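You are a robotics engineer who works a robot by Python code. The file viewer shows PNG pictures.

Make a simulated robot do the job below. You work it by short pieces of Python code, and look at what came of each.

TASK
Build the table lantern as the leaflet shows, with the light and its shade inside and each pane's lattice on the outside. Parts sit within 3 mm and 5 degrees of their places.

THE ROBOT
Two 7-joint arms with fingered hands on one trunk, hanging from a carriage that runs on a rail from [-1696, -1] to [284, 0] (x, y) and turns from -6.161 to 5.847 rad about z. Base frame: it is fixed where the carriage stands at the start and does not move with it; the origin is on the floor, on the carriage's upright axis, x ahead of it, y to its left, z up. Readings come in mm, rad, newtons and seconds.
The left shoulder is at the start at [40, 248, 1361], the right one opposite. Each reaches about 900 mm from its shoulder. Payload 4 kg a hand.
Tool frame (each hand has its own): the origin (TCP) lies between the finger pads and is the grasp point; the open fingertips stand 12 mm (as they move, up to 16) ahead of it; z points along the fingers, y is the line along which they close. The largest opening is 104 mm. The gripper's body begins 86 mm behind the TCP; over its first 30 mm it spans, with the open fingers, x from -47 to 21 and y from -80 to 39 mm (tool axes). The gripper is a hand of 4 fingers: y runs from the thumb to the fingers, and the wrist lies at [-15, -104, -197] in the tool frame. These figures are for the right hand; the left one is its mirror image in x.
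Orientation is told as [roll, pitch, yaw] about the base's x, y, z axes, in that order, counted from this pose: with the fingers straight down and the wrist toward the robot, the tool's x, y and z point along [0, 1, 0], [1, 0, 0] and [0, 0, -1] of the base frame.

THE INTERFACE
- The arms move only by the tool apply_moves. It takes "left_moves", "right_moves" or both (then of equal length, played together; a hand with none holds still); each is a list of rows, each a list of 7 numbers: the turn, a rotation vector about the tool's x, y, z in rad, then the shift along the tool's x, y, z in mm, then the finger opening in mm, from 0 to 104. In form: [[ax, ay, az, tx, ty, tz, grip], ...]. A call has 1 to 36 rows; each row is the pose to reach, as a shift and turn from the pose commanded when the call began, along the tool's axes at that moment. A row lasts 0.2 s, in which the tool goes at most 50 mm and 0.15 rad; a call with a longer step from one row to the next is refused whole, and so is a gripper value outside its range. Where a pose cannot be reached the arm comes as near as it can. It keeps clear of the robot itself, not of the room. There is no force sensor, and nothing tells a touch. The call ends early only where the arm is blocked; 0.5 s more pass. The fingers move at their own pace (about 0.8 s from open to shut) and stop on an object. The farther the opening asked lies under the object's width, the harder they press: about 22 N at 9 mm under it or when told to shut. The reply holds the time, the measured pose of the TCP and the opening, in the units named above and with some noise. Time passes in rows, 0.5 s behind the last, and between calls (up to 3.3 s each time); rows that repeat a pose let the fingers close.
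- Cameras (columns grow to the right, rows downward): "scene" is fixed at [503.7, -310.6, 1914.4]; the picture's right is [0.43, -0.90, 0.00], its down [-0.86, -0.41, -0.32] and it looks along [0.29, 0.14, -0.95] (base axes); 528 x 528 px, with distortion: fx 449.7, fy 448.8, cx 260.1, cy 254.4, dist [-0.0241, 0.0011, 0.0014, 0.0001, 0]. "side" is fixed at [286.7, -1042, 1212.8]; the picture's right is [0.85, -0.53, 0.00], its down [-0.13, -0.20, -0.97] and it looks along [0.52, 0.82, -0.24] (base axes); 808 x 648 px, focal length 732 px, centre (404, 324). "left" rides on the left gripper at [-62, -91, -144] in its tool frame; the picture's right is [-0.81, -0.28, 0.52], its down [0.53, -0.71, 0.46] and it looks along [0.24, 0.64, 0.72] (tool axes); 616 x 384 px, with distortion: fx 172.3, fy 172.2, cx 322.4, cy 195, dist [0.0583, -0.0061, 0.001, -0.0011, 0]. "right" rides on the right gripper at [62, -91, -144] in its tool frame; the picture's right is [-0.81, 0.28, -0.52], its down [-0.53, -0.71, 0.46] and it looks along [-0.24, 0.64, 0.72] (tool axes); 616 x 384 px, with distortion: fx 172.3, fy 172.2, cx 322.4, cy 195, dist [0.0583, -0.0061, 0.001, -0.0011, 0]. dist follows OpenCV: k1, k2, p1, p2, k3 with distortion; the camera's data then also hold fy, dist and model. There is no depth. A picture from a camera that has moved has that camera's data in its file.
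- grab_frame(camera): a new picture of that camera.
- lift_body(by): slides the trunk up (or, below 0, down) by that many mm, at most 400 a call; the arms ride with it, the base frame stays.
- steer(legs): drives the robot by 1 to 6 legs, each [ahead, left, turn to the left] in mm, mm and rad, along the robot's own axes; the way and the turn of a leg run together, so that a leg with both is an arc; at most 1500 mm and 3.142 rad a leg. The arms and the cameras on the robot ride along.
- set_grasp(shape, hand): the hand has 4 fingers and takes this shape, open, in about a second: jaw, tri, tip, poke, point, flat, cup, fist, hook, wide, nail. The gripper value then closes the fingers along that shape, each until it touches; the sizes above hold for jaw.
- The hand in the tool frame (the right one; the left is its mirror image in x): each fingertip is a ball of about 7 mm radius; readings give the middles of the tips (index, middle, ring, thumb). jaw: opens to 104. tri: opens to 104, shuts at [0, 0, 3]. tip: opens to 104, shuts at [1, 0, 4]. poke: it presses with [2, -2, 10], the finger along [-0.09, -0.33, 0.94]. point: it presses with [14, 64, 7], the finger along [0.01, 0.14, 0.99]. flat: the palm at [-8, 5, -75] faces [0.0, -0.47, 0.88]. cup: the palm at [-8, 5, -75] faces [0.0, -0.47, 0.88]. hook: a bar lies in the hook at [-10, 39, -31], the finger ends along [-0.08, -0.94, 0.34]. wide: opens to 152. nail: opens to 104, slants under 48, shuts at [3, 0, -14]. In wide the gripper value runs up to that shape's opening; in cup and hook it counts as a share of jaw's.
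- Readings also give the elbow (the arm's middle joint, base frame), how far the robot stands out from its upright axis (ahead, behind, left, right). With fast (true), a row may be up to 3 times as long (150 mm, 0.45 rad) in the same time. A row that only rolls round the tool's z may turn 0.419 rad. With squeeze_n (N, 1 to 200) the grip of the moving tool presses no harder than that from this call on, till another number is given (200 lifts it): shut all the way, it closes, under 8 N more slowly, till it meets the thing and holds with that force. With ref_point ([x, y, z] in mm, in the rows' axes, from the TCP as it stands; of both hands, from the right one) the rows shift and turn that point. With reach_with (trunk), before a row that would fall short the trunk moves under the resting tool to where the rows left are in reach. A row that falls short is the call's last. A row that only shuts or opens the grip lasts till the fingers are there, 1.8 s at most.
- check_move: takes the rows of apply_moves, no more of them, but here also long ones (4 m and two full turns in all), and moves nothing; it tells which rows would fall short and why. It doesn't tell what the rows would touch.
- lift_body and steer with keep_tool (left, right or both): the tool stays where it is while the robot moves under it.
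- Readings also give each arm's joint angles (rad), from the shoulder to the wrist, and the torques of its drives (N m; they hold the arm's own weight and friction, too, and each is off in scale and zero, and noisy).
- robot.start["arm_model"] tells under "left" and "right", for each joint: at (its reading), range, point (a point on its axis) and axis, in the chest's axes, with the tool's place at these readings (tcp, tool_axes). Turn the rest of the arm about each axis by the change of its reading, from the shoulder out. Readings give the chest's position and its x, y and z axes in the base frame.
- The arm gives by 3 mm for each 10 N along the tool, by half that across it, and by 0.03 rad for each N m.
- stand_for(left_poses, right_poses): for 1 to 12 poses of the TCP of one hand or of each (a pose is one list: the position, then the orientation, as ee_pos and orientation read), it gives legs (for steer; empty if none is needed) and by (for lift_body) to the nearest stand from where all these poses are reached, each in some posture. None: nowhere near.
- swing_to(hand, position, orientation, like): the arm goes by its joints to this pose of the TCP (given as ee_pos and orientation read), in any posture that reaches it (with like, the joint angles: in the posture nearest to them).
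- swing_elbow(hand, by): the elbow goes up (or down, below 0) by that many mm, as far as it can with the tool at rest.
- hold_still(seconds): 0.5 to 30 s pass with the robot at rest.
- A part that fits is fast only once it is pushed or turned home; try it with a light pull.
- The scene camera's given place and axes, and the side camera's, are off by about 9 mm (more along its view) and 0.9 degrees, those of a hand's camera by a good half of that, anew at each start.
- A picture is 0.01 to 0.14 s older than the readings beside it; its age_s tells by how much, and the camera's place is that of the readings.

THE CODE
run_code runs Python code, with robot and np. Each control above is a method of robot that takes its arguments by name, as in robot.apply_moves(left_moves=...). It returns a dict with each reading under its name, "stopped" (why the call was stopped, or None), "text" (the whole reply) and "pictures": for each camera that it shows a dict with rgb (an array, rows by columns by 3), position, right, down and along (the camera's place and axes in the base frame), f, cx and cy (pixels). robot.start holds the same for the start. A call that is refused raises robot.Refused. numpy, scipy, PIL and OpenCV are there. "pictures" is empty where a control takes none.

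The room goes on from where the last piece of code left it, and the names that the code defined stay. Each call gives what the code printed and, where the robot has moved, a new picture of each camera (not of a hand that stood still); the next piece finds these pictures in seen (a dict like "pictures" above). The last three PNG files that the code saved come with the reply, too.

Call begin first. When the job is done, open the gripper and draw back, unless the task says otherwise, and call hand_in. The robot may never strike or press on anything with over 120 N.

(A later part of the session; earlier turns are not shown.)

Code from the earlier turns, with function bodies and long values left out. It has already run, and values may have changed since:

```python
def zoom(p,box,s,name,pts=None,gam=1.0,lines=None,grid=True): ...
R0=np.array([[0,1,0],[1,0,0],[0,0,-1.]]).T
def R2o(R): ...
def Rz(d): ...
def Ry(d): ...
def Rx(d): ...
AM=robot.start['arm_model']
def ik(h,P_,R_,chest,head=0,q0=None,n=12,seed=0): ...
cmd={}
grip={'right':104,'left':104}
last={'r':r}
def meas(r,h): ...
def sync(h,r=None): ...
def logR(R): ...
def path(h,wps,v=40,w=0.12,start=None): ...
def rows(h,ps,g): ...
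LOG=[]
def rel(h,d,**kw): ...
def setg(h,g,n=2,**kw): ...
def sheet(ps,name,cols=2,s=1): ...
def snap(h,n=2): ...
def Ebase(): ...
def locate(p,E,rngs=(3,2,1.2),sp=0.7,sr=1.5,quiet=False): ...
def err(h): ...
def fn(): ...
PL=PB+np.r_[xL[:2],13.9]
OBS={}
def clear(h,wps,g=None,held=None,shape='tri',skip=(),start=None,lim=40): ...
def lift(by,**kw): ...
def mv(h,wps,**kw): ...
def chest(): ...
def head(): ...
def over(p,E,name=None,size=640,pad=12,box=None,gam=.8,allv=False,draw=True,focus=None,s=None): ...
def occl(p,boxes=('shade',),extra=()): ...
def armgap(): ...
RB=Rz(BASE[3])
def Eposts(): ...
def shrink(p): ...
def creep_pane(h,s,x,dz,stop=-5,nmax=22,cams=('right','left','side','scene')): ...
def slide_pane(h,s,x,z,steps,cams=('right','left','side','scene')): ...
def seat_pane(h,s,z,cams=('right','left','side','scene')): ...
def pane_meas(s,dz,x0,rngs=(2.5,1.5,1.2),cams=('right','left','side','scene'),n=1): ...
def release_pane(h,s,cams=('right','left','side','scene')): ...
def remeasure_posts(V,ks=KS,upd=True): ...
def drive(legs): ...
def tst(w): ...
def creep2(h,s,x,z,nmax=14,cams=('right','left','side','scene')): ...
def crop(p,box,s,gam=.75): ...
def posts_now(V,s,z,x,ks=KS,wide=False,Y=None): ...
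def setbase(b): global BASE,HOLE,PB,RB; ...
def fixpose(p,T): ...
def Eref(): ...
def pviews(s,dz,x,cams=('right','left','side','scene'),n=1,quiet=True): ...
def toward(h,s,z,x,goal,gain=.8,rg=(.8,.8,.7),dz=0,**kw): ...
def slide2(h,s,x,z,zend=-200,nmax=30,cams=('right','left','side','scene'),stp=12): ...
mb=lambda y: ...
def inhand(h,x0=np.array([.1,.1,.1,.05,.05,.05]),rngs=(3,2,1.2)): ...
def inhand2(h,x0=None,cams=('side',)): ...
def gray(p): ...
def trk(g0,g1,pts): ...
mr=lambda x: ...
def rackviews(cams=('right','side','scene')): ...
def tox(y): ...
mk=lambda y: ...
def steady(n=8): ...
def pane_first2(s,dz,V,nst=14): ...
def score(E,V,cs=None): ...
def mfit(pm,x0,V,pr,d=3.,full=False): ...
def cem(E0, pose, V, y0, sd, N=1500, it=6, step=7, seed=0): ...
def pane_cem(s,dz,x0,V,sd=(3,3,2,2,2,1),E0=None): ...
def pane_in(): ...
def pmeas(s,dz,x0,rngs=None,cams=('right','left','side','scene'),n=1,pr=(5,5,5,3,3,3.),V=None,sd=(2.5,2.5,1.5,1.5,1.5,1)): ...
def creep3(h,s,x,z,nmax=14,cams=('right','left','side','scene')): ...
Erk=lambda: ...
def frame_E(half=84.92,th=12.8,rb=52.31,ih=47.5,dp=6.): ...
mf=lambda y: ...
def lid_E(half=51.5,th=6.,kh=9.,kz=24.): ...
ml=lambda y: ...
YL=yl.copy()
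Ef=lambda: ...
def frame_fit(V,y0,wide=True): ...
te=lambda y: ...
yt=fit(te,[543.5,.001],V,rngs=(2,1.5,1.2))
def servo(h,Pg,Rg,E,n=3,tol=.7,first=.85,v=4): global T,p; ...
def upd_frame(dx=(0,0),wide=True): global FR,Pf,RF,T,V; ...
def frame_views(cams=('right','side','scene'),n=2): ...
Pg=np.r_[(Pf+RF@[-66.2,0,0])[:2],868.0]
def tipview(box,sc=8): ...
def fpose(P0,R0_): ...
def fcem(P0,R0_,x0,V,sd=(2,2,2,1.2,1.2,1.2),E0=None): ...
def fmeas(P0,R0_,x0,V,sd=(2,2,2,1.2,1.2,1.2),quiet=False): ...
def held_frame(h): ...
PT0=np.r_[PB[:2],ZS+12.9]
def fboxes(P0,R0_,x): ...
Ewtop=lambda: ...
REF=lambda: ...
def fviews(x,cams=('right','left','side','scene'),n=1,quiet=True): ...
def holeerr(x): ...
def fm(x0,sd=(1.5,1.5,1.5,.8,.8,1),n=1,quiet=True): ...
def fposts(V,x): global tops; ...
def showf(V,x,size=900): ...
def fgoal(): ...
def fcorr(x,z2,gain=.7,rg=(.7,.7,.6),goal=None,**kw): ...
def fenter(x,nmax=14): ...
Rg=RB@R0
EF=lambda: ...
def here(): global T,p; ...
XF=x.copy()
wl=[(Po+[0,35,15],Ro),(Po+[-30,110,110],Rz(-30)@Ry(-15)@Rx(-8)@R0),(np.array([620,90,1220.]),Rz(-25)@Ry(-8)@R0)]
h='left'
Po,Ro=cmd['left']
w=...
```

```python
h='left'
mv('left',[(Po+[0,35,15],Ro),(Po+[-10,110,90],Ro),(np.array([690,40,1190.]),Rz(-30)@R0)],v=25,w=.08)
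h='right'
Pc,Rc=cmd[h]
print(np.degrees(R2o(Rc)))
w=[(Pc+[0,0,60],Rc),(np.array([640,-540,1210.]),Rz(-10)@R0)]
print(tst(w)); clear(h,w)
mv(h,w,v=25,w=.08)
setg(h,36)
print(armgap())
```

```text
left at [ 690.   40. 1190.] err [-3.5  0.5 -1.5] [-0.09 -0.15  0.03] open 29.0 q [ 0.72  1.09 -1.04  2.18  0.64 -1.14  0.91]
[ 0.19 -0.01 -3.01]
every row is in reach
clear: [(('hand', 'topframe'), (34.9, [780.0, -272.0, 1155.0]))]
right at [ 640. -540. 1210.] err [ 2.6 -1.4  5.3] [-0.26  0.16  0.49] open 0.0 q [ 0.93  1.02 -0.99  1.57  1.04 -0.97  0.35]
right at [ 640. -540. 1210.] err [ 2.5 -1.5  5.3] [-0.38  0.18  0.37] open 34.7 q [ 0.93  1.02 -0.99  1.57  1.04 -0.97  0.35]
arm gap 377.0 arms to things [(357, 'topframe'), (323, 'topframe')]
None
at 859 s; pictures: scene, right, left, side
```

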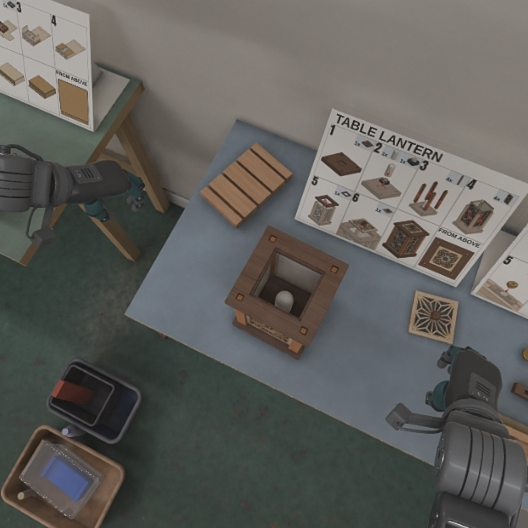

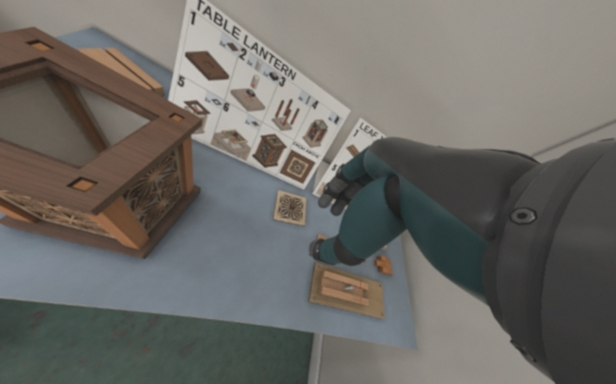

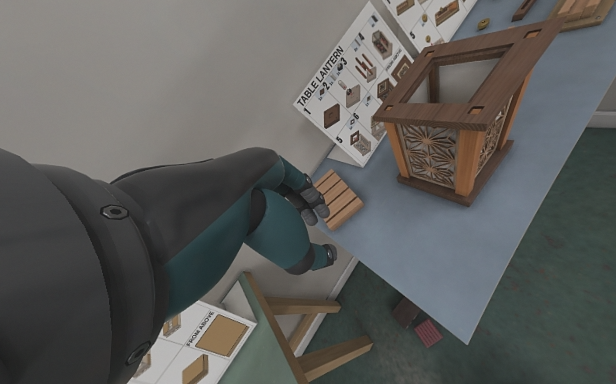

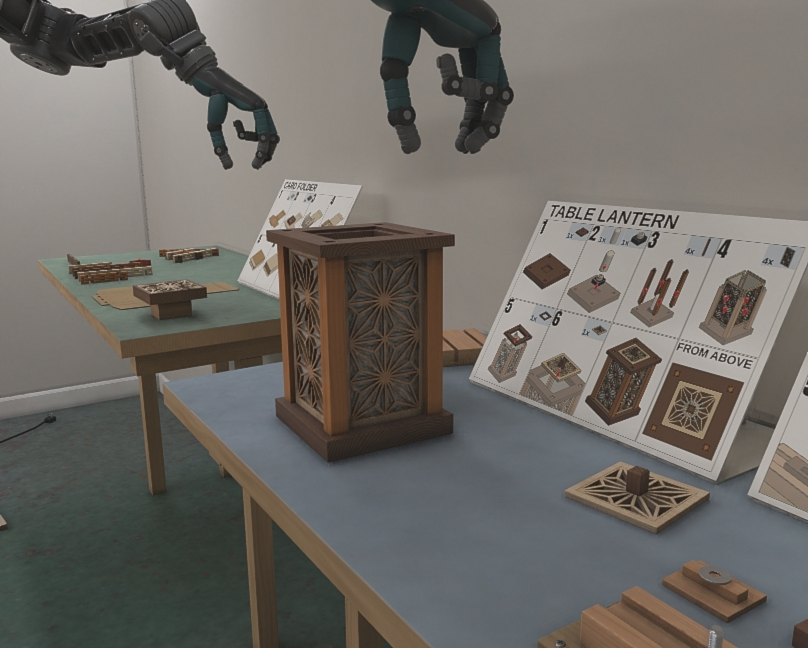

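```python
q=snap('side',4); s_=snap('scene',4)
sheet([zoom(q,(480,310,750,470),3.3,None,gam=.8),zoom(q,(550,445,725,545),5,None,gam=.8),zoom(s_,(395,280,475,355),7,None,gam=.8),zoom(s_,(215,215,360,365),3.6,None,gam=.7)],fn(),cols=2)
Rl=Rz(9.61)@R0; Pl=np.array(YL[:3])+Rz(9.61)@[.8,0,17.5]
Pp=PT0+XF[:3]+[0,0,20]
for cx,hd,cz in[(160,-19.2,1520),(250,-19.2,1520),(250,-19.2,1470),(250,0,1470),(250,-10,1470),(250,-10,1420),(220,-15,1450),(280,-19,1450)]:
    ch=np.array([cx,0,cz])+(chest()-[160,0,chest()[2]])*0
    ch=np.array([cx+(chest()[0]-160),chest()[1],cz])
    a=ik('right',Pl,Rl,ch,hd,q0=last['r']['right_joint angles'],n=1); b=ik('right',Pp,RB@R0,ch,hd,q0=last['r']['right_joint angles'],n=1)
    print(cx,hd,cz,[ (round(o[0][0],2),o[0][1].round(2)) if o else None for o in(a,b)])
print(chest(),head())
```

```text
160 -19.2 1520 [None, (np.float64(0.91), array([ 0.88,  0.51, -1.17,  1.55,  0.57, -1.07,  0.73]))]
250 -19.2 1520 [None, (np.float64(0.61), array([ 0.76,  0.72, -1.16,  1.9 ,  0.49, -1.13,  0.86]))]
250 -19.2 1470 [None, (np.float64(0.54), array([ 0.89,  0.76, -1.21,  1.97,  0.6 , -1.2 ,  0.89]))]
250 0 1470 [None, (np.float64(0.26), array([ 0.64,  1.25, -1.02,  2.25,  0.56, -1.15,  1.15]))]
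250 -10 1470 [None, (np.float64(0.4), array([ 0.8 ,  0.99, -1.13,  2.11,  0.58, -1.19,  1.01]))]
250 -10 1420 [None, (np.float64(0.35), array([ 0.96,  1.02, -1.18,  2.17,  0.7 , -1.25,  1.02]))]
220 -15 1450 [None, (np.float64(0.56), array([ 0.95,  0.81, -1.2 ,  1.96,  0.66, -1.21,  0.91]))]
280 -19 1450 [None, (np.float64(0.41), array([ 0.92,  0.85, -1.22,  2.1 ,  0.62, -1.24,  0.95]))]
[ 161.     0.7 1517.8] -19.19053739305224
at 859 s; pictures: v104.png
```

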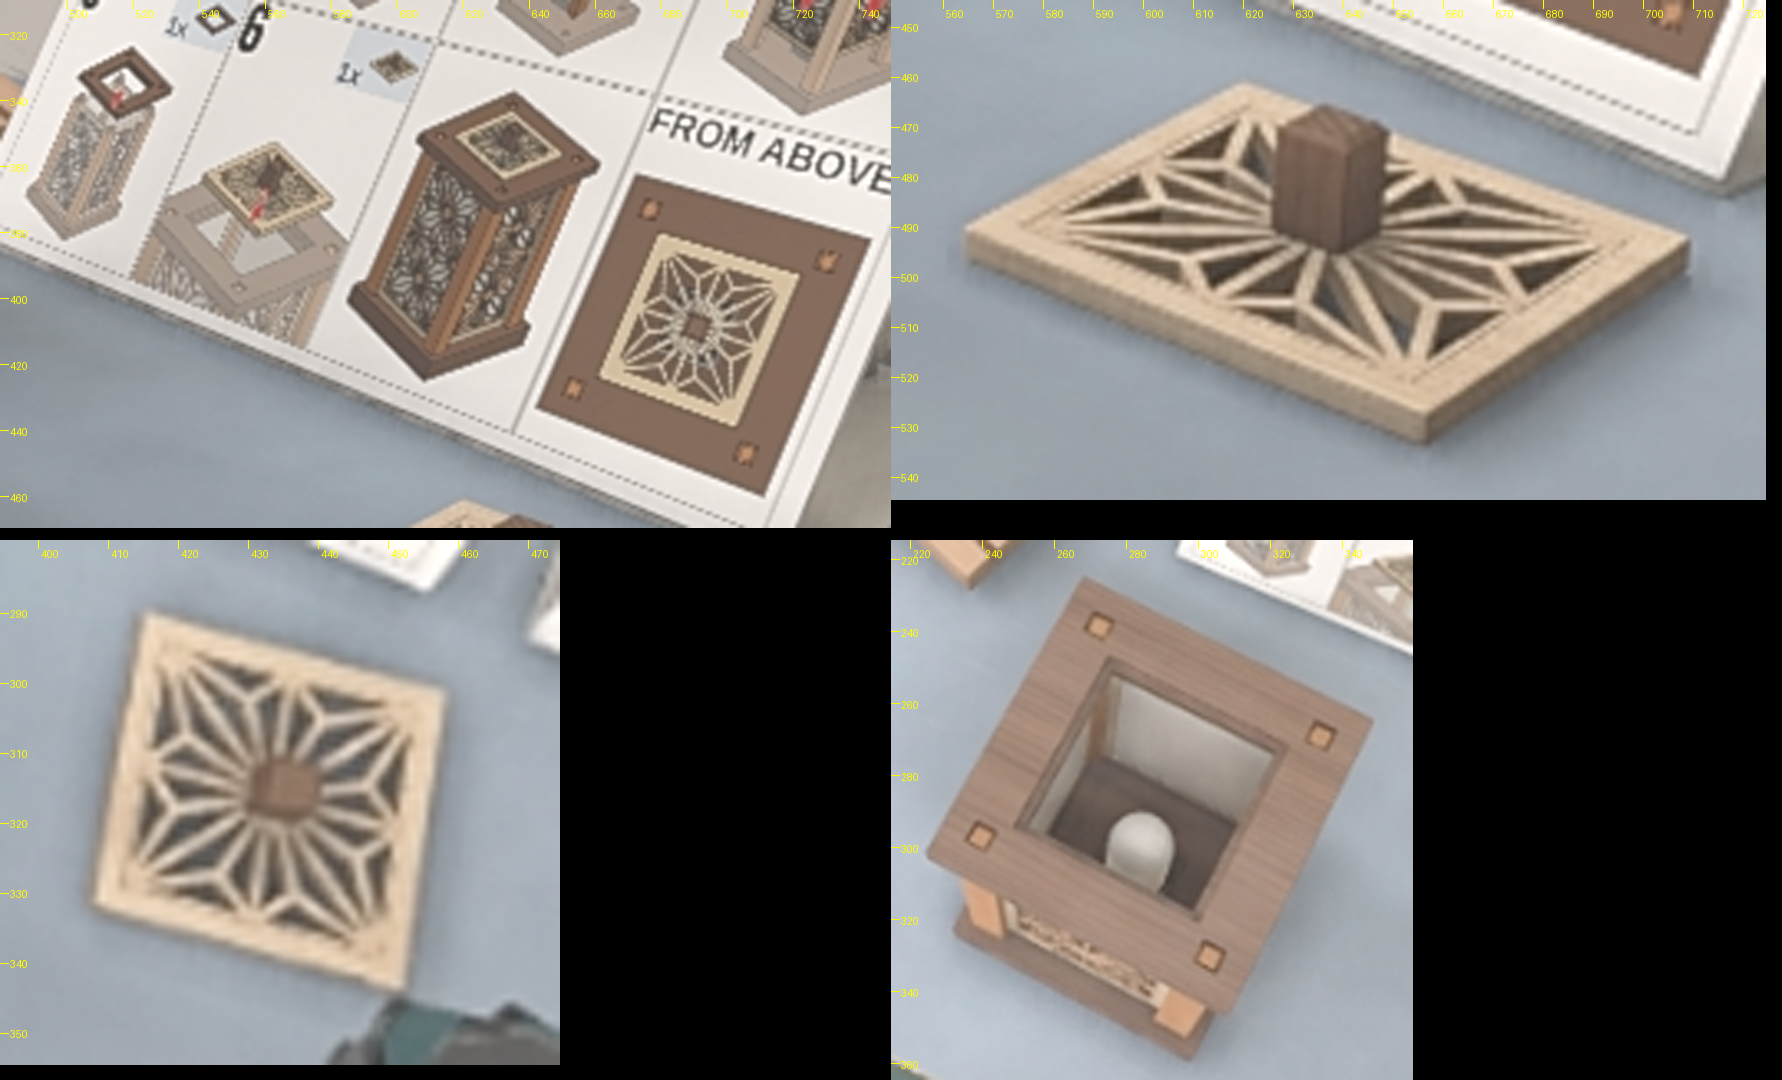

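```python
print(robot.stand_for(right_poses=[list(Pl)+list(R2o(Rl)),list(Pp+[0,0,30])+list(R2o(RB@R0))]))
for cx,hd,cz in[(250,-19.2,1400),(250,-19.2,1350),(250,-19.2,1300),(250,0,1400),(250,0,1350),(250,0,1300),(280,-10,1400),(280,-10,1350),(280,0,1400),(280,10,1400)]:
    ch=np.array([cx+1,0.7,cz])
    a=ik('right',Pl,Rl,ch,hd,q0=last['r']['right_joint angles'],n=3); b=ik('right',Pp,RB@R0,ch,hd,q0=last['r']['right_joint angles'],n=1)
    print(cx,hd,cz,[ (round(o[0][0],2),o[0][1].round(2)) if o else None for o in(a,b)])
print(AM['right']['range']); print(last['r']['text'])
```

```text
{'stopped': None, 'text': 'legs: [[113.3, 39.6, 0.0], [0.0, 0.0, 0.524]]\nby: -400.0', 'legs': [[113.3, 39.6, 0.0], [0.0, 0.0, 0.524]], 'by': -400.0, 'pictures': {}}
250 -19.2 1400 [None, (np.float64(0.47), array([ 1.12,  0.81, -1.28,  2.04,  0.77, -1.27,  0.94]))]
250 -19.2 1350 [None, (np.float64(0.45), array([ 1.3 ,  0.82, -1.34,  2.06,  0.9 , -1.3 ,  0.96]))]
250 -19.2 1300 [None, (np.float64(0.45), array([ 1.47,  0.83, -1.39,  2.06,  1.04, -1.32,  0.97]))]
250 0 1400 [(np.float64(0.39), array([ 0.73,  0.73, -0.54,  0.43, -1.58,  0.75,  2.13])), (np.float64(0.18), array([ 0.84,  1.31, -1.04,  2.33,  0.75, -1.24,  1.12]))]
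250 0 1350 [(np.float64(0.71), array([ 1.05,  1.01, -1.58,  0.75, -0.85,  0.54,  2.26])), (np.float64(0.16), array([ 1.01,  1.33, -1.06,  2.35,  0.89, -1.31,  1.09]))]
250 0 1300 [(np.float64(0.89), array([ 0.63,  0.99, -0.59,  0.92,  1.48, -0.82, -0.61])), (np.float64(0.16), array([ 1.22,  1.34, -1.11,  2.35,  1.04, -1.38,  1.06]))]
280 -10 1400 [None, (np.float64(0.23), array([ 0.99,  1.1 , -1.18,  2.28,  0.73, -1.29,  1.06]))]
280 -10 1350 [(np.float64(0.62), array([ 0.81,  0.7 , -0.69,  0.66, -1.71,  0.81,  2.35])), (np.float64(0.2), array([ 1.18,  1.12, -1.24,  2.31,  0.88, -1.33,  1.06]))]
280 0 1400 [(np.float64(0.69), array([ 0.5 ,  0.81, -0.37,  0.73, -1.7 ,  0.75,  2.29])), (np.float64(0.09), array([ 0.77,  1.38, -1.  ,  2.43,  0.73, -1.23,  1.17]))]
280 10 1400 [(np.float64(0.88), array([ 0.06,  0.96, -0.06,  0.92,  1.54, -0.71, -0.8 ])), None]
[[-1.15192, 2.96706], [-0.40143, 2.56563], [-2.56563, 2.56563], [0.03491, 2.51327], [-2.86234, 2.86234], [-2.00713, 2.00713], [-3.00197, 3.00197]]
time_s: 858.8
left_ee_pos: [686.2, 40.0, 1188.8]
left_orientation: [0.0, -0.003, -0.523]
left_opening: 29.0
left_shape: tri
left_fingertips: [[-7.3, 21.0, 4.2], [8.4, 21.4, 2.8], [25.1, -7.0, -55.4], [-0.7, -21.7, 3.9]]
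left_joint angles: [0.723, 1.086, -1.042, 2.18, 0.635, -1.141, 0.913]
left_joint torques: [9.96, 4.89, 7.05, 3.97, -0.55, 0.54, 0.04]
left_elbow: [489.9, 441.7, 1397.0]
right_ee_pos: [642.5, -541.5, 1215.3]
right_orientation: [-0.007, 0.002, -0.168]
right_opening: 34.7
right_shape: tri
right_fingertips: [[8.9, 25.2, 3.9], [-8.6, 24.0, 4.4], [-25.9, -6.4, -55.2], [-0.6, -26.5, 3.0]]
right_joint angles: [0.932, 1.023, -0.995, 1.573, 1.04, -0.97, 0.351]
right_joint torques: [14.9, 5.92, 9.39, 2.57, -0.15, 0.62, -0.01]
right_elbow: [185.9, -549.8, 1417.4]
right joints allow a turn about the tool's z of: [2.618, -1.571]
trunk travel left (down, up): [-640.0, 123.0]
robot x, y, heading: [156.8, -0.7, -0.332]
stands out: [696.0, 94.0, 599.0, 589.0]
chest position: [161.0, 0.7, 1517.8]
chest axes: [[0.9444, -0.3287, 0.0], [0.3287, 0.9444, 0.0], [0.0, 0.0, 1.0]]
at 859 s; pictures: scene, side
```

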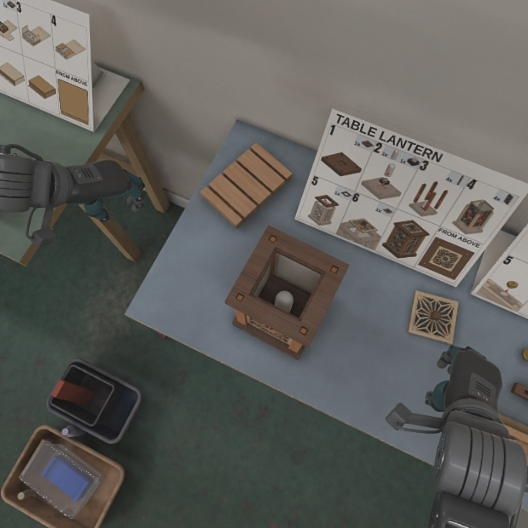

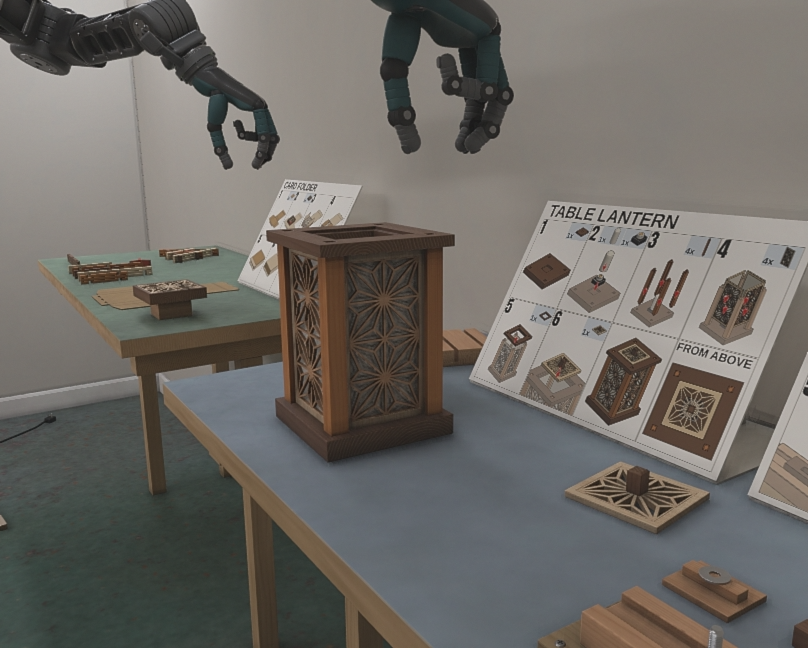

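```python
h='right'
mv(h,[(np.array([580,-600,1220.]),Rz(-10)@R0)],v=30)
drive([[0,0,-np.radians(head())]])
mv(h,[(np.array([700,-590,1200.]),Rl)],v=30)
drive([[95,0,0]])
print(armgap())
```

```text
right at [ 580. -600. 1220.] err [ 3.9 -0.5  6.9] [-0.28  0.05  0.49] open 34.7 q [ 0.86  1.22 -0.94  1.62  1.21 -0.9   0.21]
left [ 646.43  214.3  1190.  ] err [-3.23 -1.8  -2.2 ] [-0.03 -0.17 -0.06]
right [ 756.55 -425.68 1220.  ] err [3.85 0.58 6.1 ] [-0.52 -0.03  0.34]
chest [ 161.1    0.7 1517.8] head 0.33 None
right at [ 700. -590. 1200.] err [4.7 1.  5.9] [-0.39 -0.12  0.24] open 34.7 q [ 0.69  1.43 -0.88  1.39  1.7  -0.75 -0.35]
left [ 741.04  212.64 1190.  ] err [-3.14 -0.04 -1.  ] [-0.01 -0.06 -0.04]
right [ 792.68 -591.79 1200.  ] err [5.02 1.69 7.2 ] [-0.47  0.04  0.27]
chest [ 255.2    0.3 1517.6] head 0.21 None
arm gap 377.0 arms to things [(421, 'wall'), (355, 'topframe')]
None
at 865 s; pictures: scene, right, left, side
```

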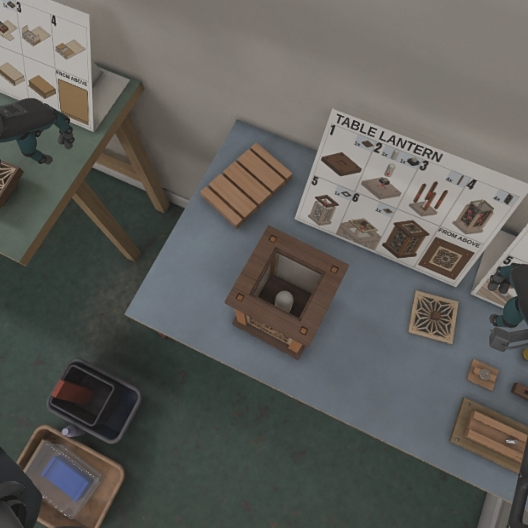

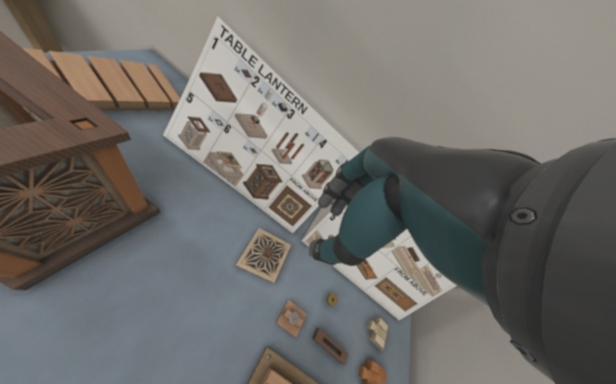

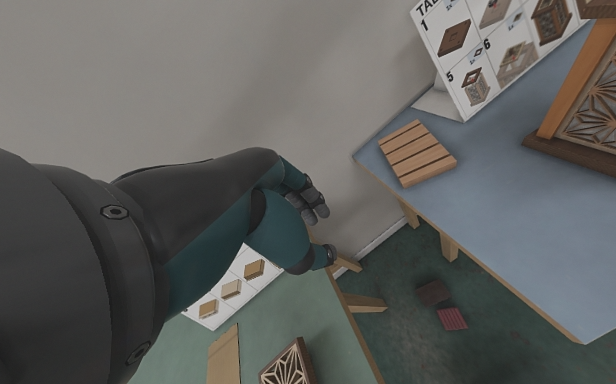

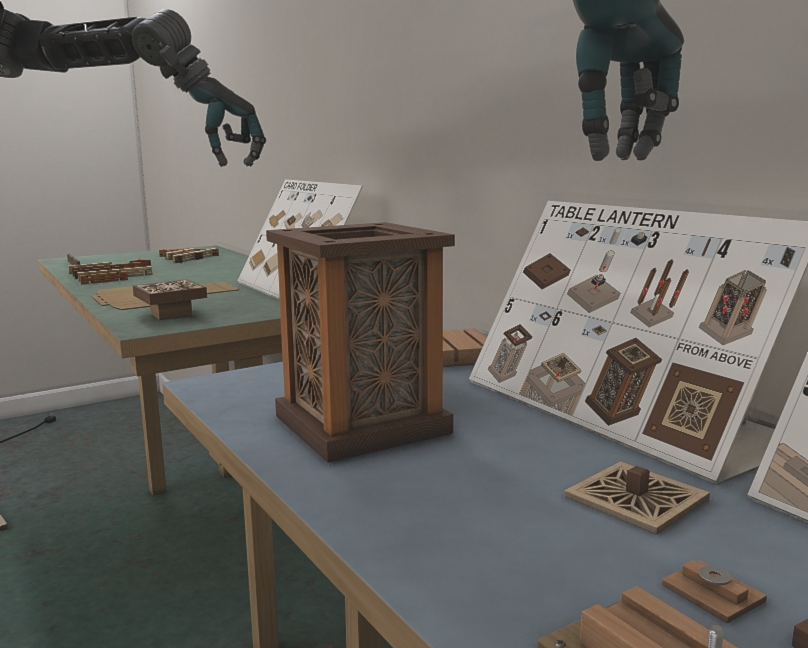

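```python
TOL=11
def go(h,wps,g=None,v=40,w=0.12,hold=0,quiet=False,**kw):
    if g is not None: grip[h]=g
    ps=path(h,wps,v,w); ps+= [ps[-1]]*hold
    for i in range(0,len(ps),36):
        c=ps[i:i+36]
        r=robot.apply_moves(**{h+'_moves':rows(h,c,grip[h])},**kw); last['r']=r
        Pm,Rm=meas(r,h); e=Pm-c[-1][0]; er=np.degrees(logR(Rm@c[-1][1].T))
        if r['stopped'] or np.linalg.norm(e)>TOL or np.linalg.norm(er)>4:
            print('!!',r['text']); sync(h,r); raise RuntimeError('move fell short')
        cmd[h]=c[-1]
    LOG.append((h,cmd[h],e,er,r[h+'_joint torques'],r[h+'_joint angles']))
    if not quiet: print(h,'at',cmd[h][0],'err',e,er,'open',r[h+'_opening'],'q',np.array(r[h+'_joint angles']))
    return r
lift(-200)
w=[(Pl+[0,0,70],Rl),(Pl,Rl)]
print(tst(w)); clear(h,w,g=36,skip=('lid',),lim=60)
```

```text
left err after lift [-2.54  0.56 -0.7 ]
right err after lift [2.72 2.39 6.6 ]
chest [255.1, -0.4, 1318.0] None
every row is in reach
clear: [(('hand', 'table'), (13.7, [848.0, -596.0, 886.0])), (('hand', 'leaflet'), (57.7, [848.0, -596.0, 886.0]))]
at 868 s; pictures: scene, right, left, side
```

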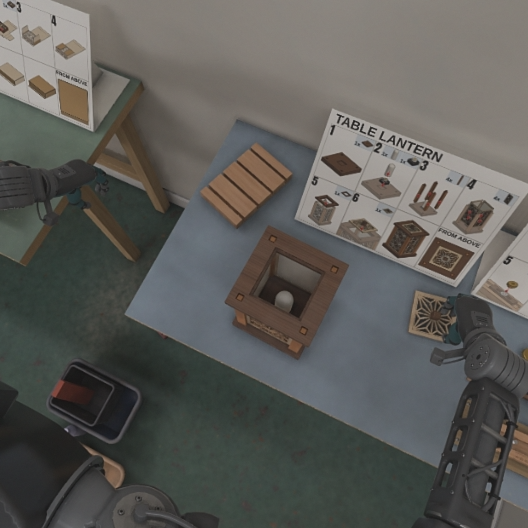

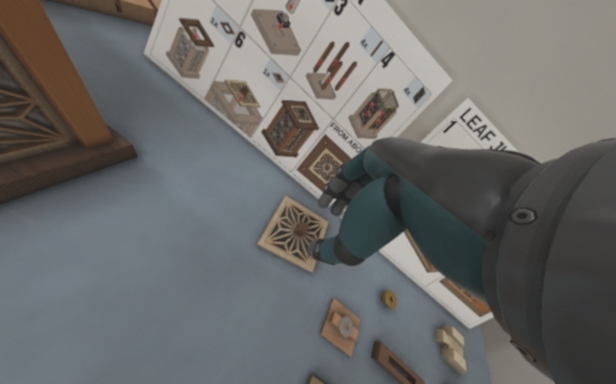

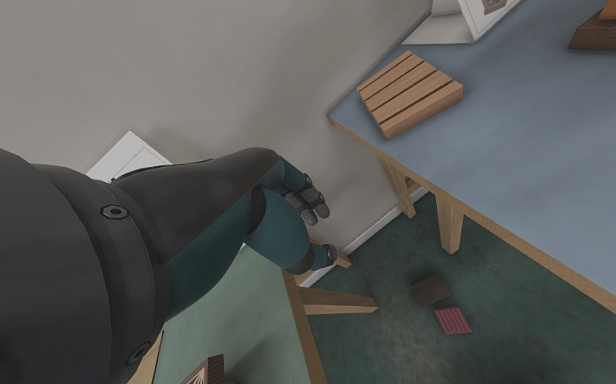

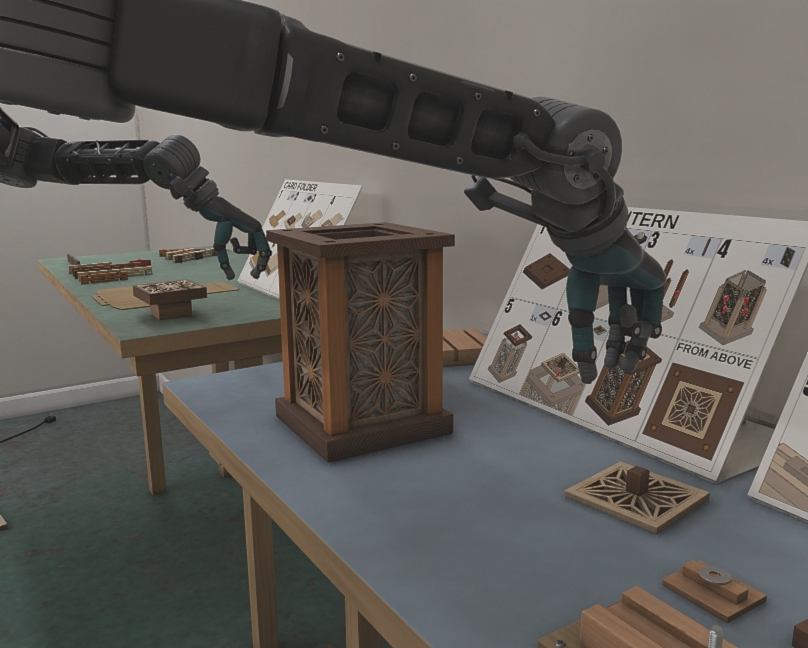

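```python
mv(h,[(Pl+[-2,-2,60],Rl),(Pl+[-2,-2,36],Rl)],v=15,hold=2)
EL=lambda:Ebase()[:12]+Eposts()+ml(YL)+te(yt)
p=shrink(occl(snap(h,3))); T=locate(p,EL(),rngs=(5,3,2,1.2),sp=1.5,sr=2.5)
print(T[0]-Pl,np.degrees(logR(T[1]@Rl.T)))
q=snap('side',3)
sheet([over(p,ml(YL),size=900),over(q,ml(YL),size=900,pad=40)],fn())
```

```text
right at [ 846.27 -598.13  922.14] err [5.93 0.53 5.86] [-0.46 -0.02  0.13] open 34.7 q [ 0.74  1.11 -0.86  1.    1.64 -0.76 -0.55]
true-cmd [5.45 0.8  6.46] [-8.64  1.12  1.94] meas-cmd [5.25 0.12 6.26] n 139 med 0.09
[ 3.45 -1.2  42.46] [-0.5   0.06  0.11]
at 870 s; pictures: scene, right, side, v105.png
```

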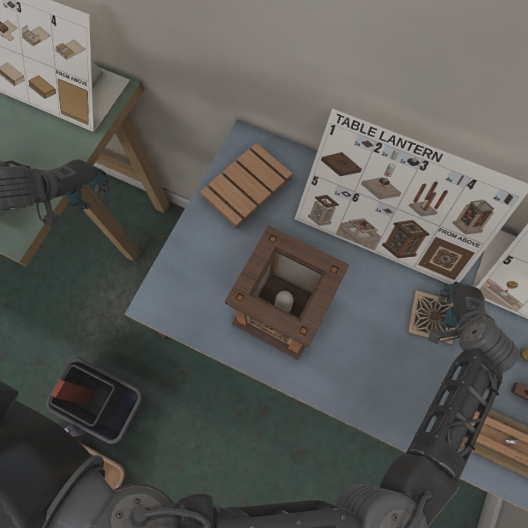

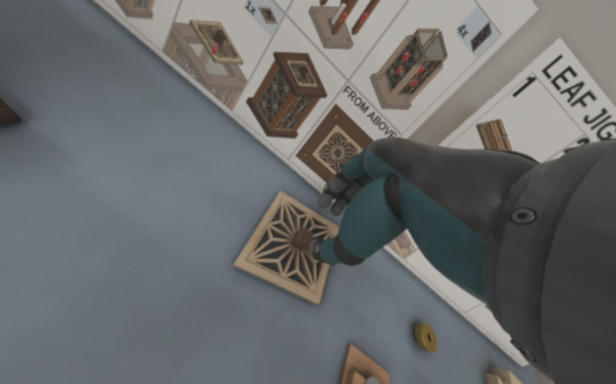

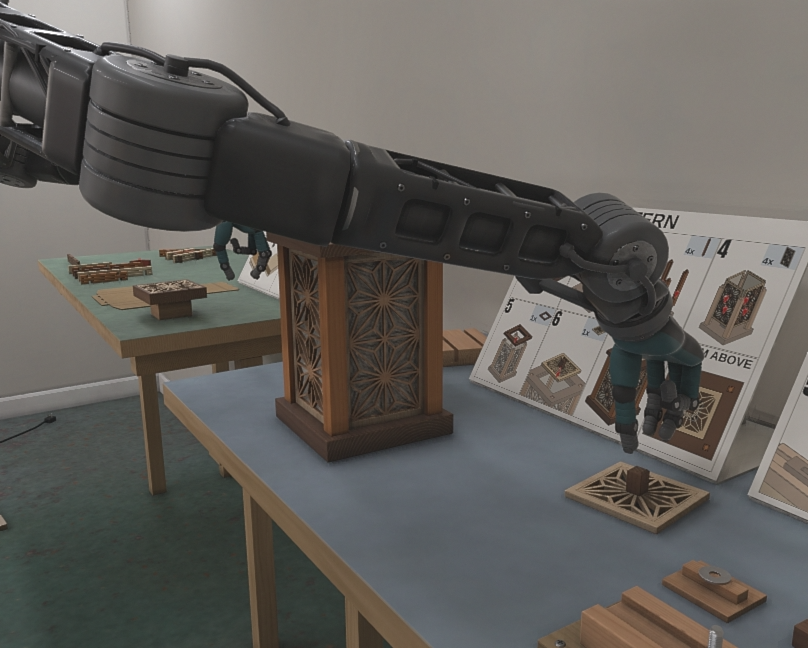

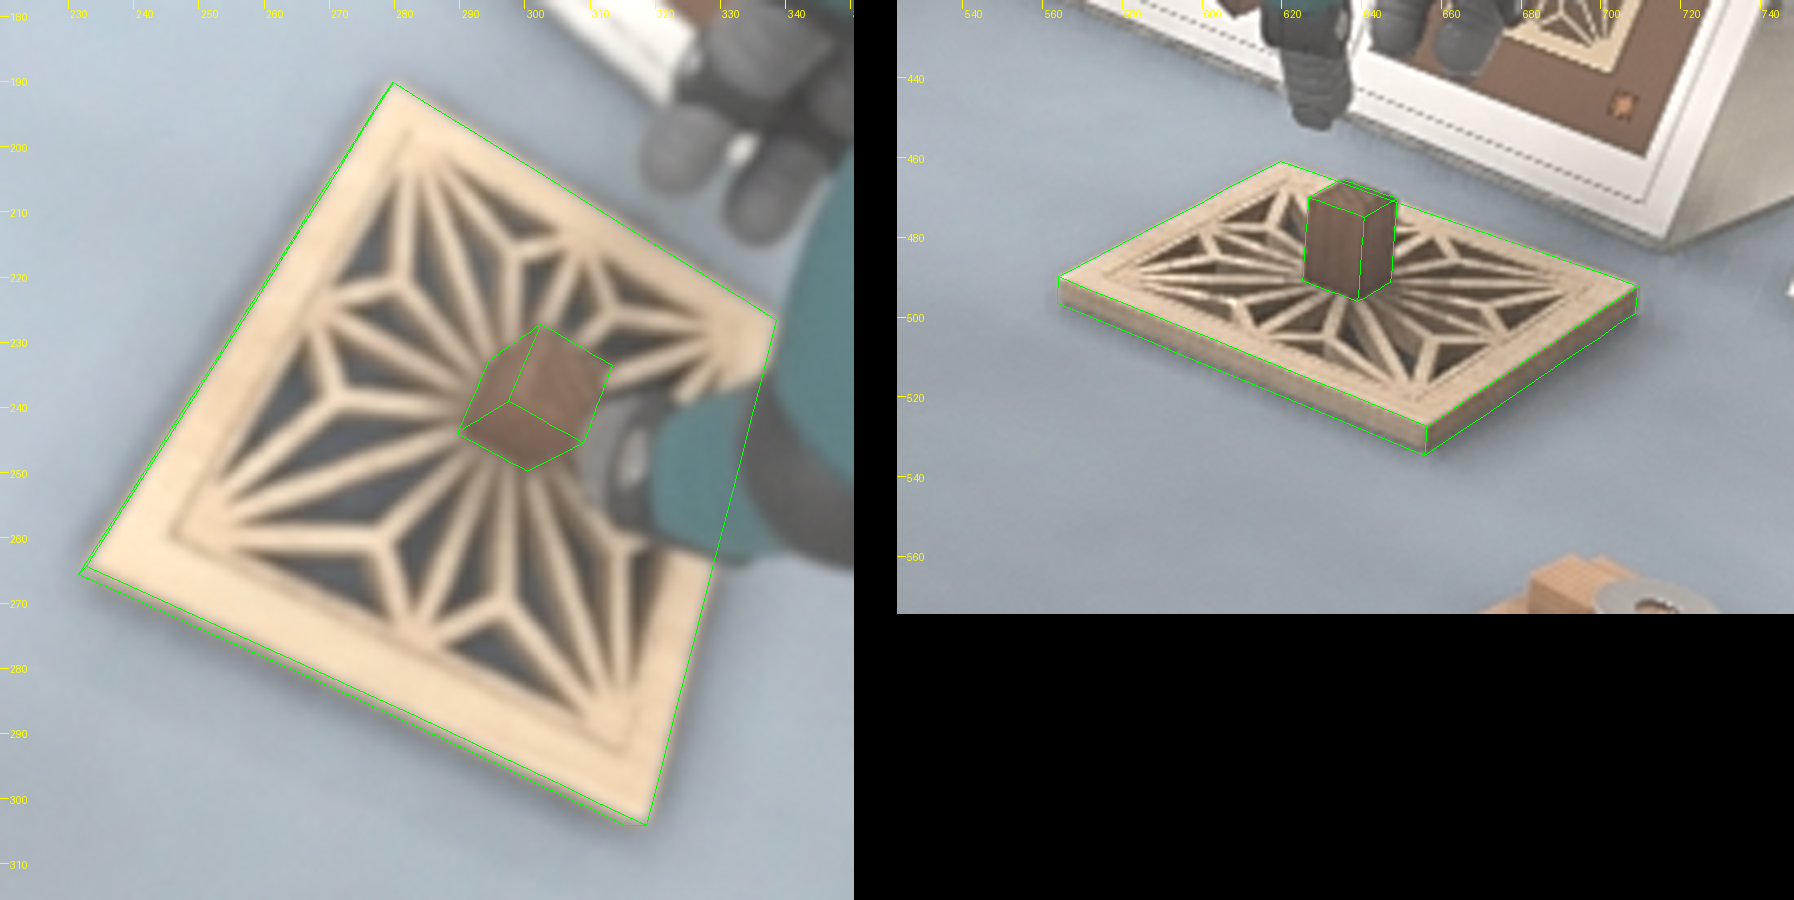

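```python
servo(h,Pl+[0,0,16],Rl,EL(),n=2,first=.95,v=6)
servo(h,Pl+[0,0,0.5],Rl,EL(),n=4,first=.9,v=4,tol=.6)
print(last['r']['right_fingertips'],err(h))
sheet([over(p,ml(YL),size=900),tipview((560,400,720,545),5.5)],fn())
```

```text
true-goal [0.77 1.83 1.52] [-0.41  0.04  0.11]
true-goal [-0.08  0.64  1.26] [ 0.21 -0.3   0.15]
true-goal [ 0.61 -1.17  0.77] [0.07 0.28 0.07]
true-goal [-0.01  0.06  0.39] [0.02 0.23 0.19]
[[8.9, 25.2, 3.9], [-8.6, 24.0, 4.4], [-25.9, -6.4, -55.2], [-0.6, -26.5, 3.0]] [5.17 2.17 6.96]
at 875 s; pictures: scene, right, side, v106.png
```

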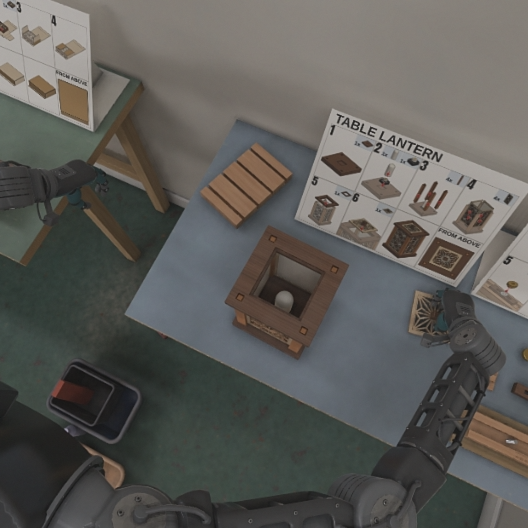

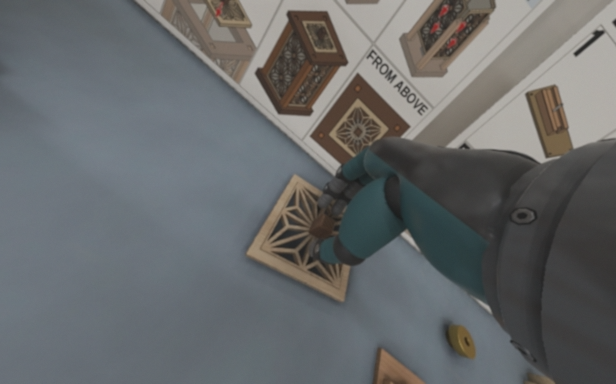

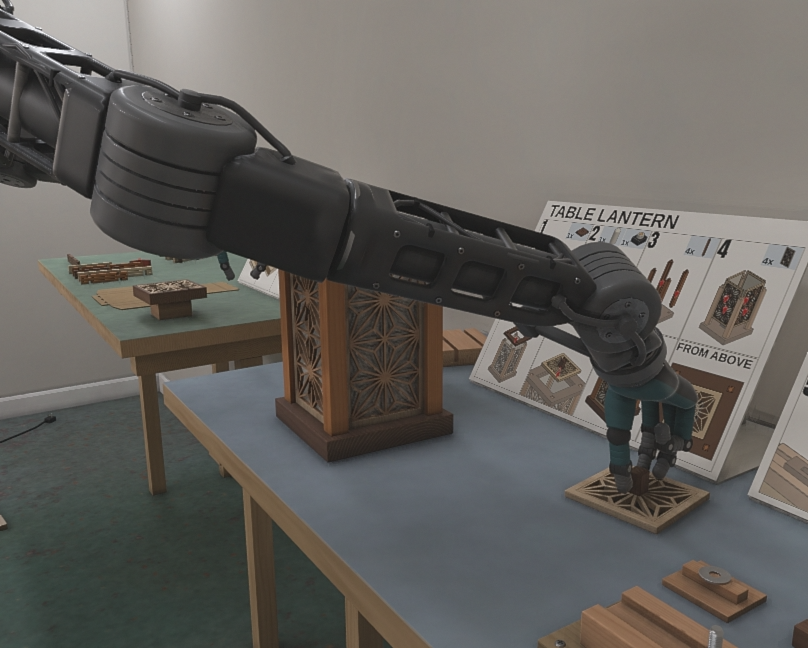

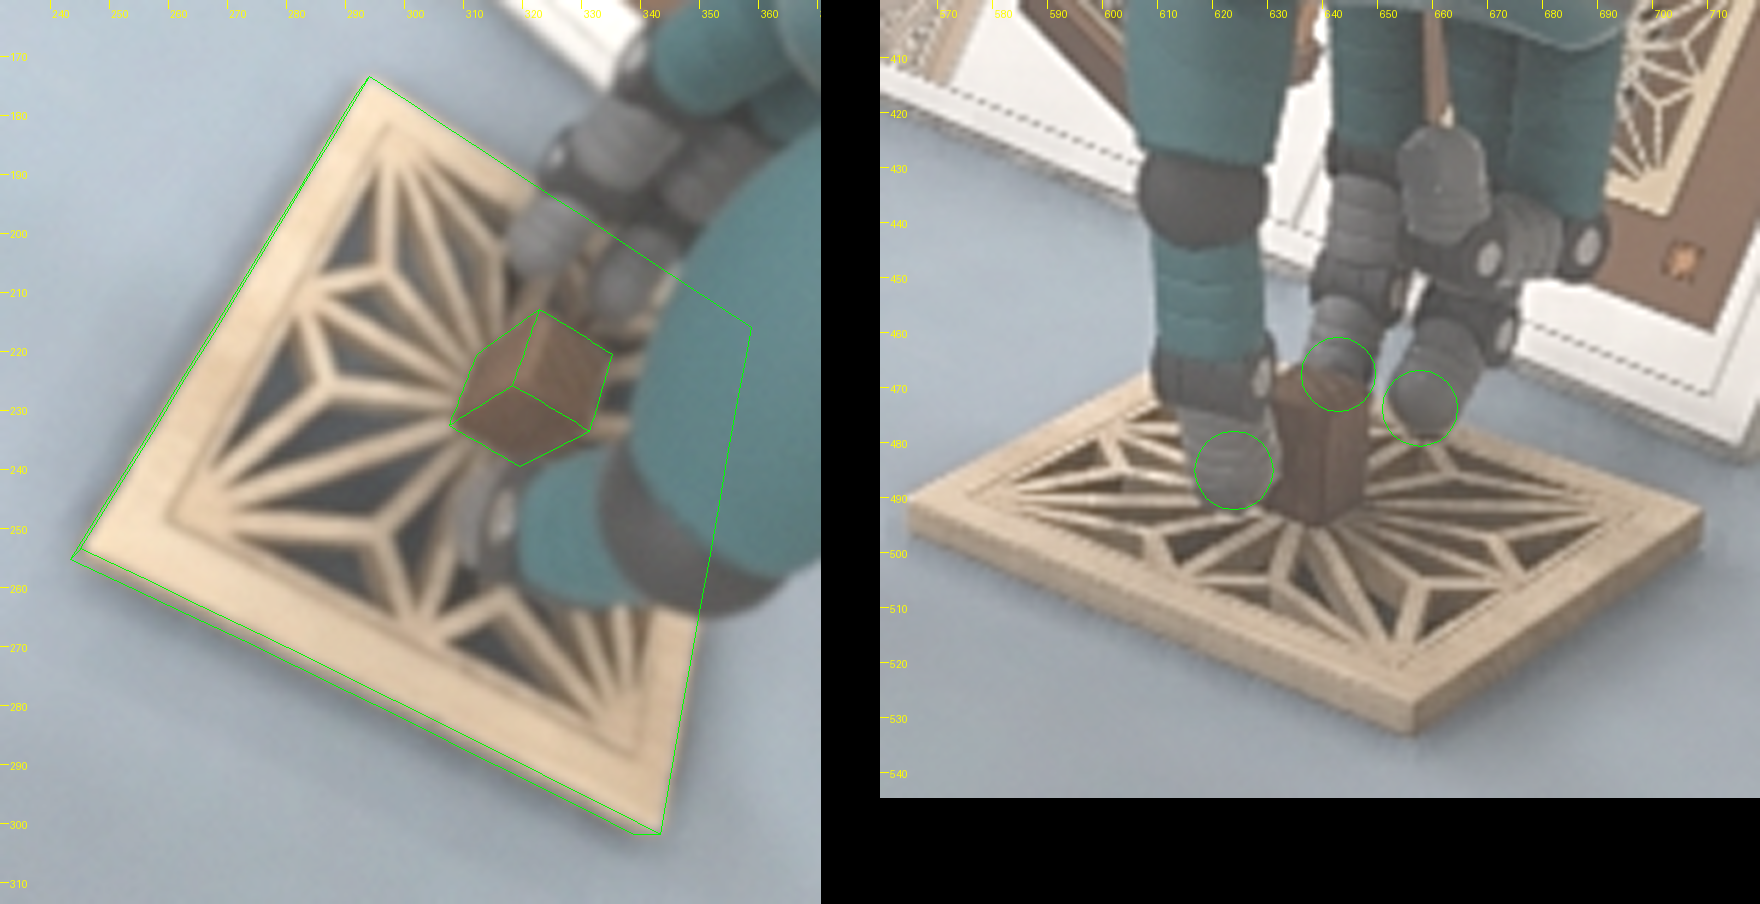

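```python
rel(h,[0,0,-1.5],v=1.5,hold=1,quiet=True)
setg(h,23,3); print(last['r']['right_fingertips'])
setg(h,0,5,squeeze_n=7); print(last['r']['right_fingertips'])
p=shrink(occl(snap(h,3))); T=locate(p,Ebase()[:12]+Eposts()+te(yt)+ml(YL))
q=snap('side',3)
sheet([over(p,ml(YL),size=900),over(q,ml(YL),size=900,pad=25)],fn())
```

```text
right at [ 842.23 -597.97  879.04] err [5.47 0.67 7.66] [-0.43  0.37  0.43] open 23.8 q [ 0.7   1.04 -0.84  0.89  1.67 -0.72 -0.64]
[[9.5, 18.6, 3.5], [-9.0, 19.5, 3.2], [-25.9, -6.4, -55.2], [0.4, -18.3, 3.4]]
right at [ 842.23 -597.97  879.04] err [5.47 0.57 7.66] [-0.43  0.37  0.43] open 12.7 q [ 0.7   1.04 -0.84  0.9   1.67 -0.72 -0.64]
[[9.2, 14.2, 4.0], [-9.3, 12.7, 4.3], [-25.1, -5.8, -63.7], [0.6, -13.4, 3.5]]
true-cmd [5.17 1.02 6.72] [-7.25  4.91  7.78] meas-cmd [5.07 1.1  7.42] n 103 med 0.11
at 879 s; pictures: scene, right, side, v107.png
```

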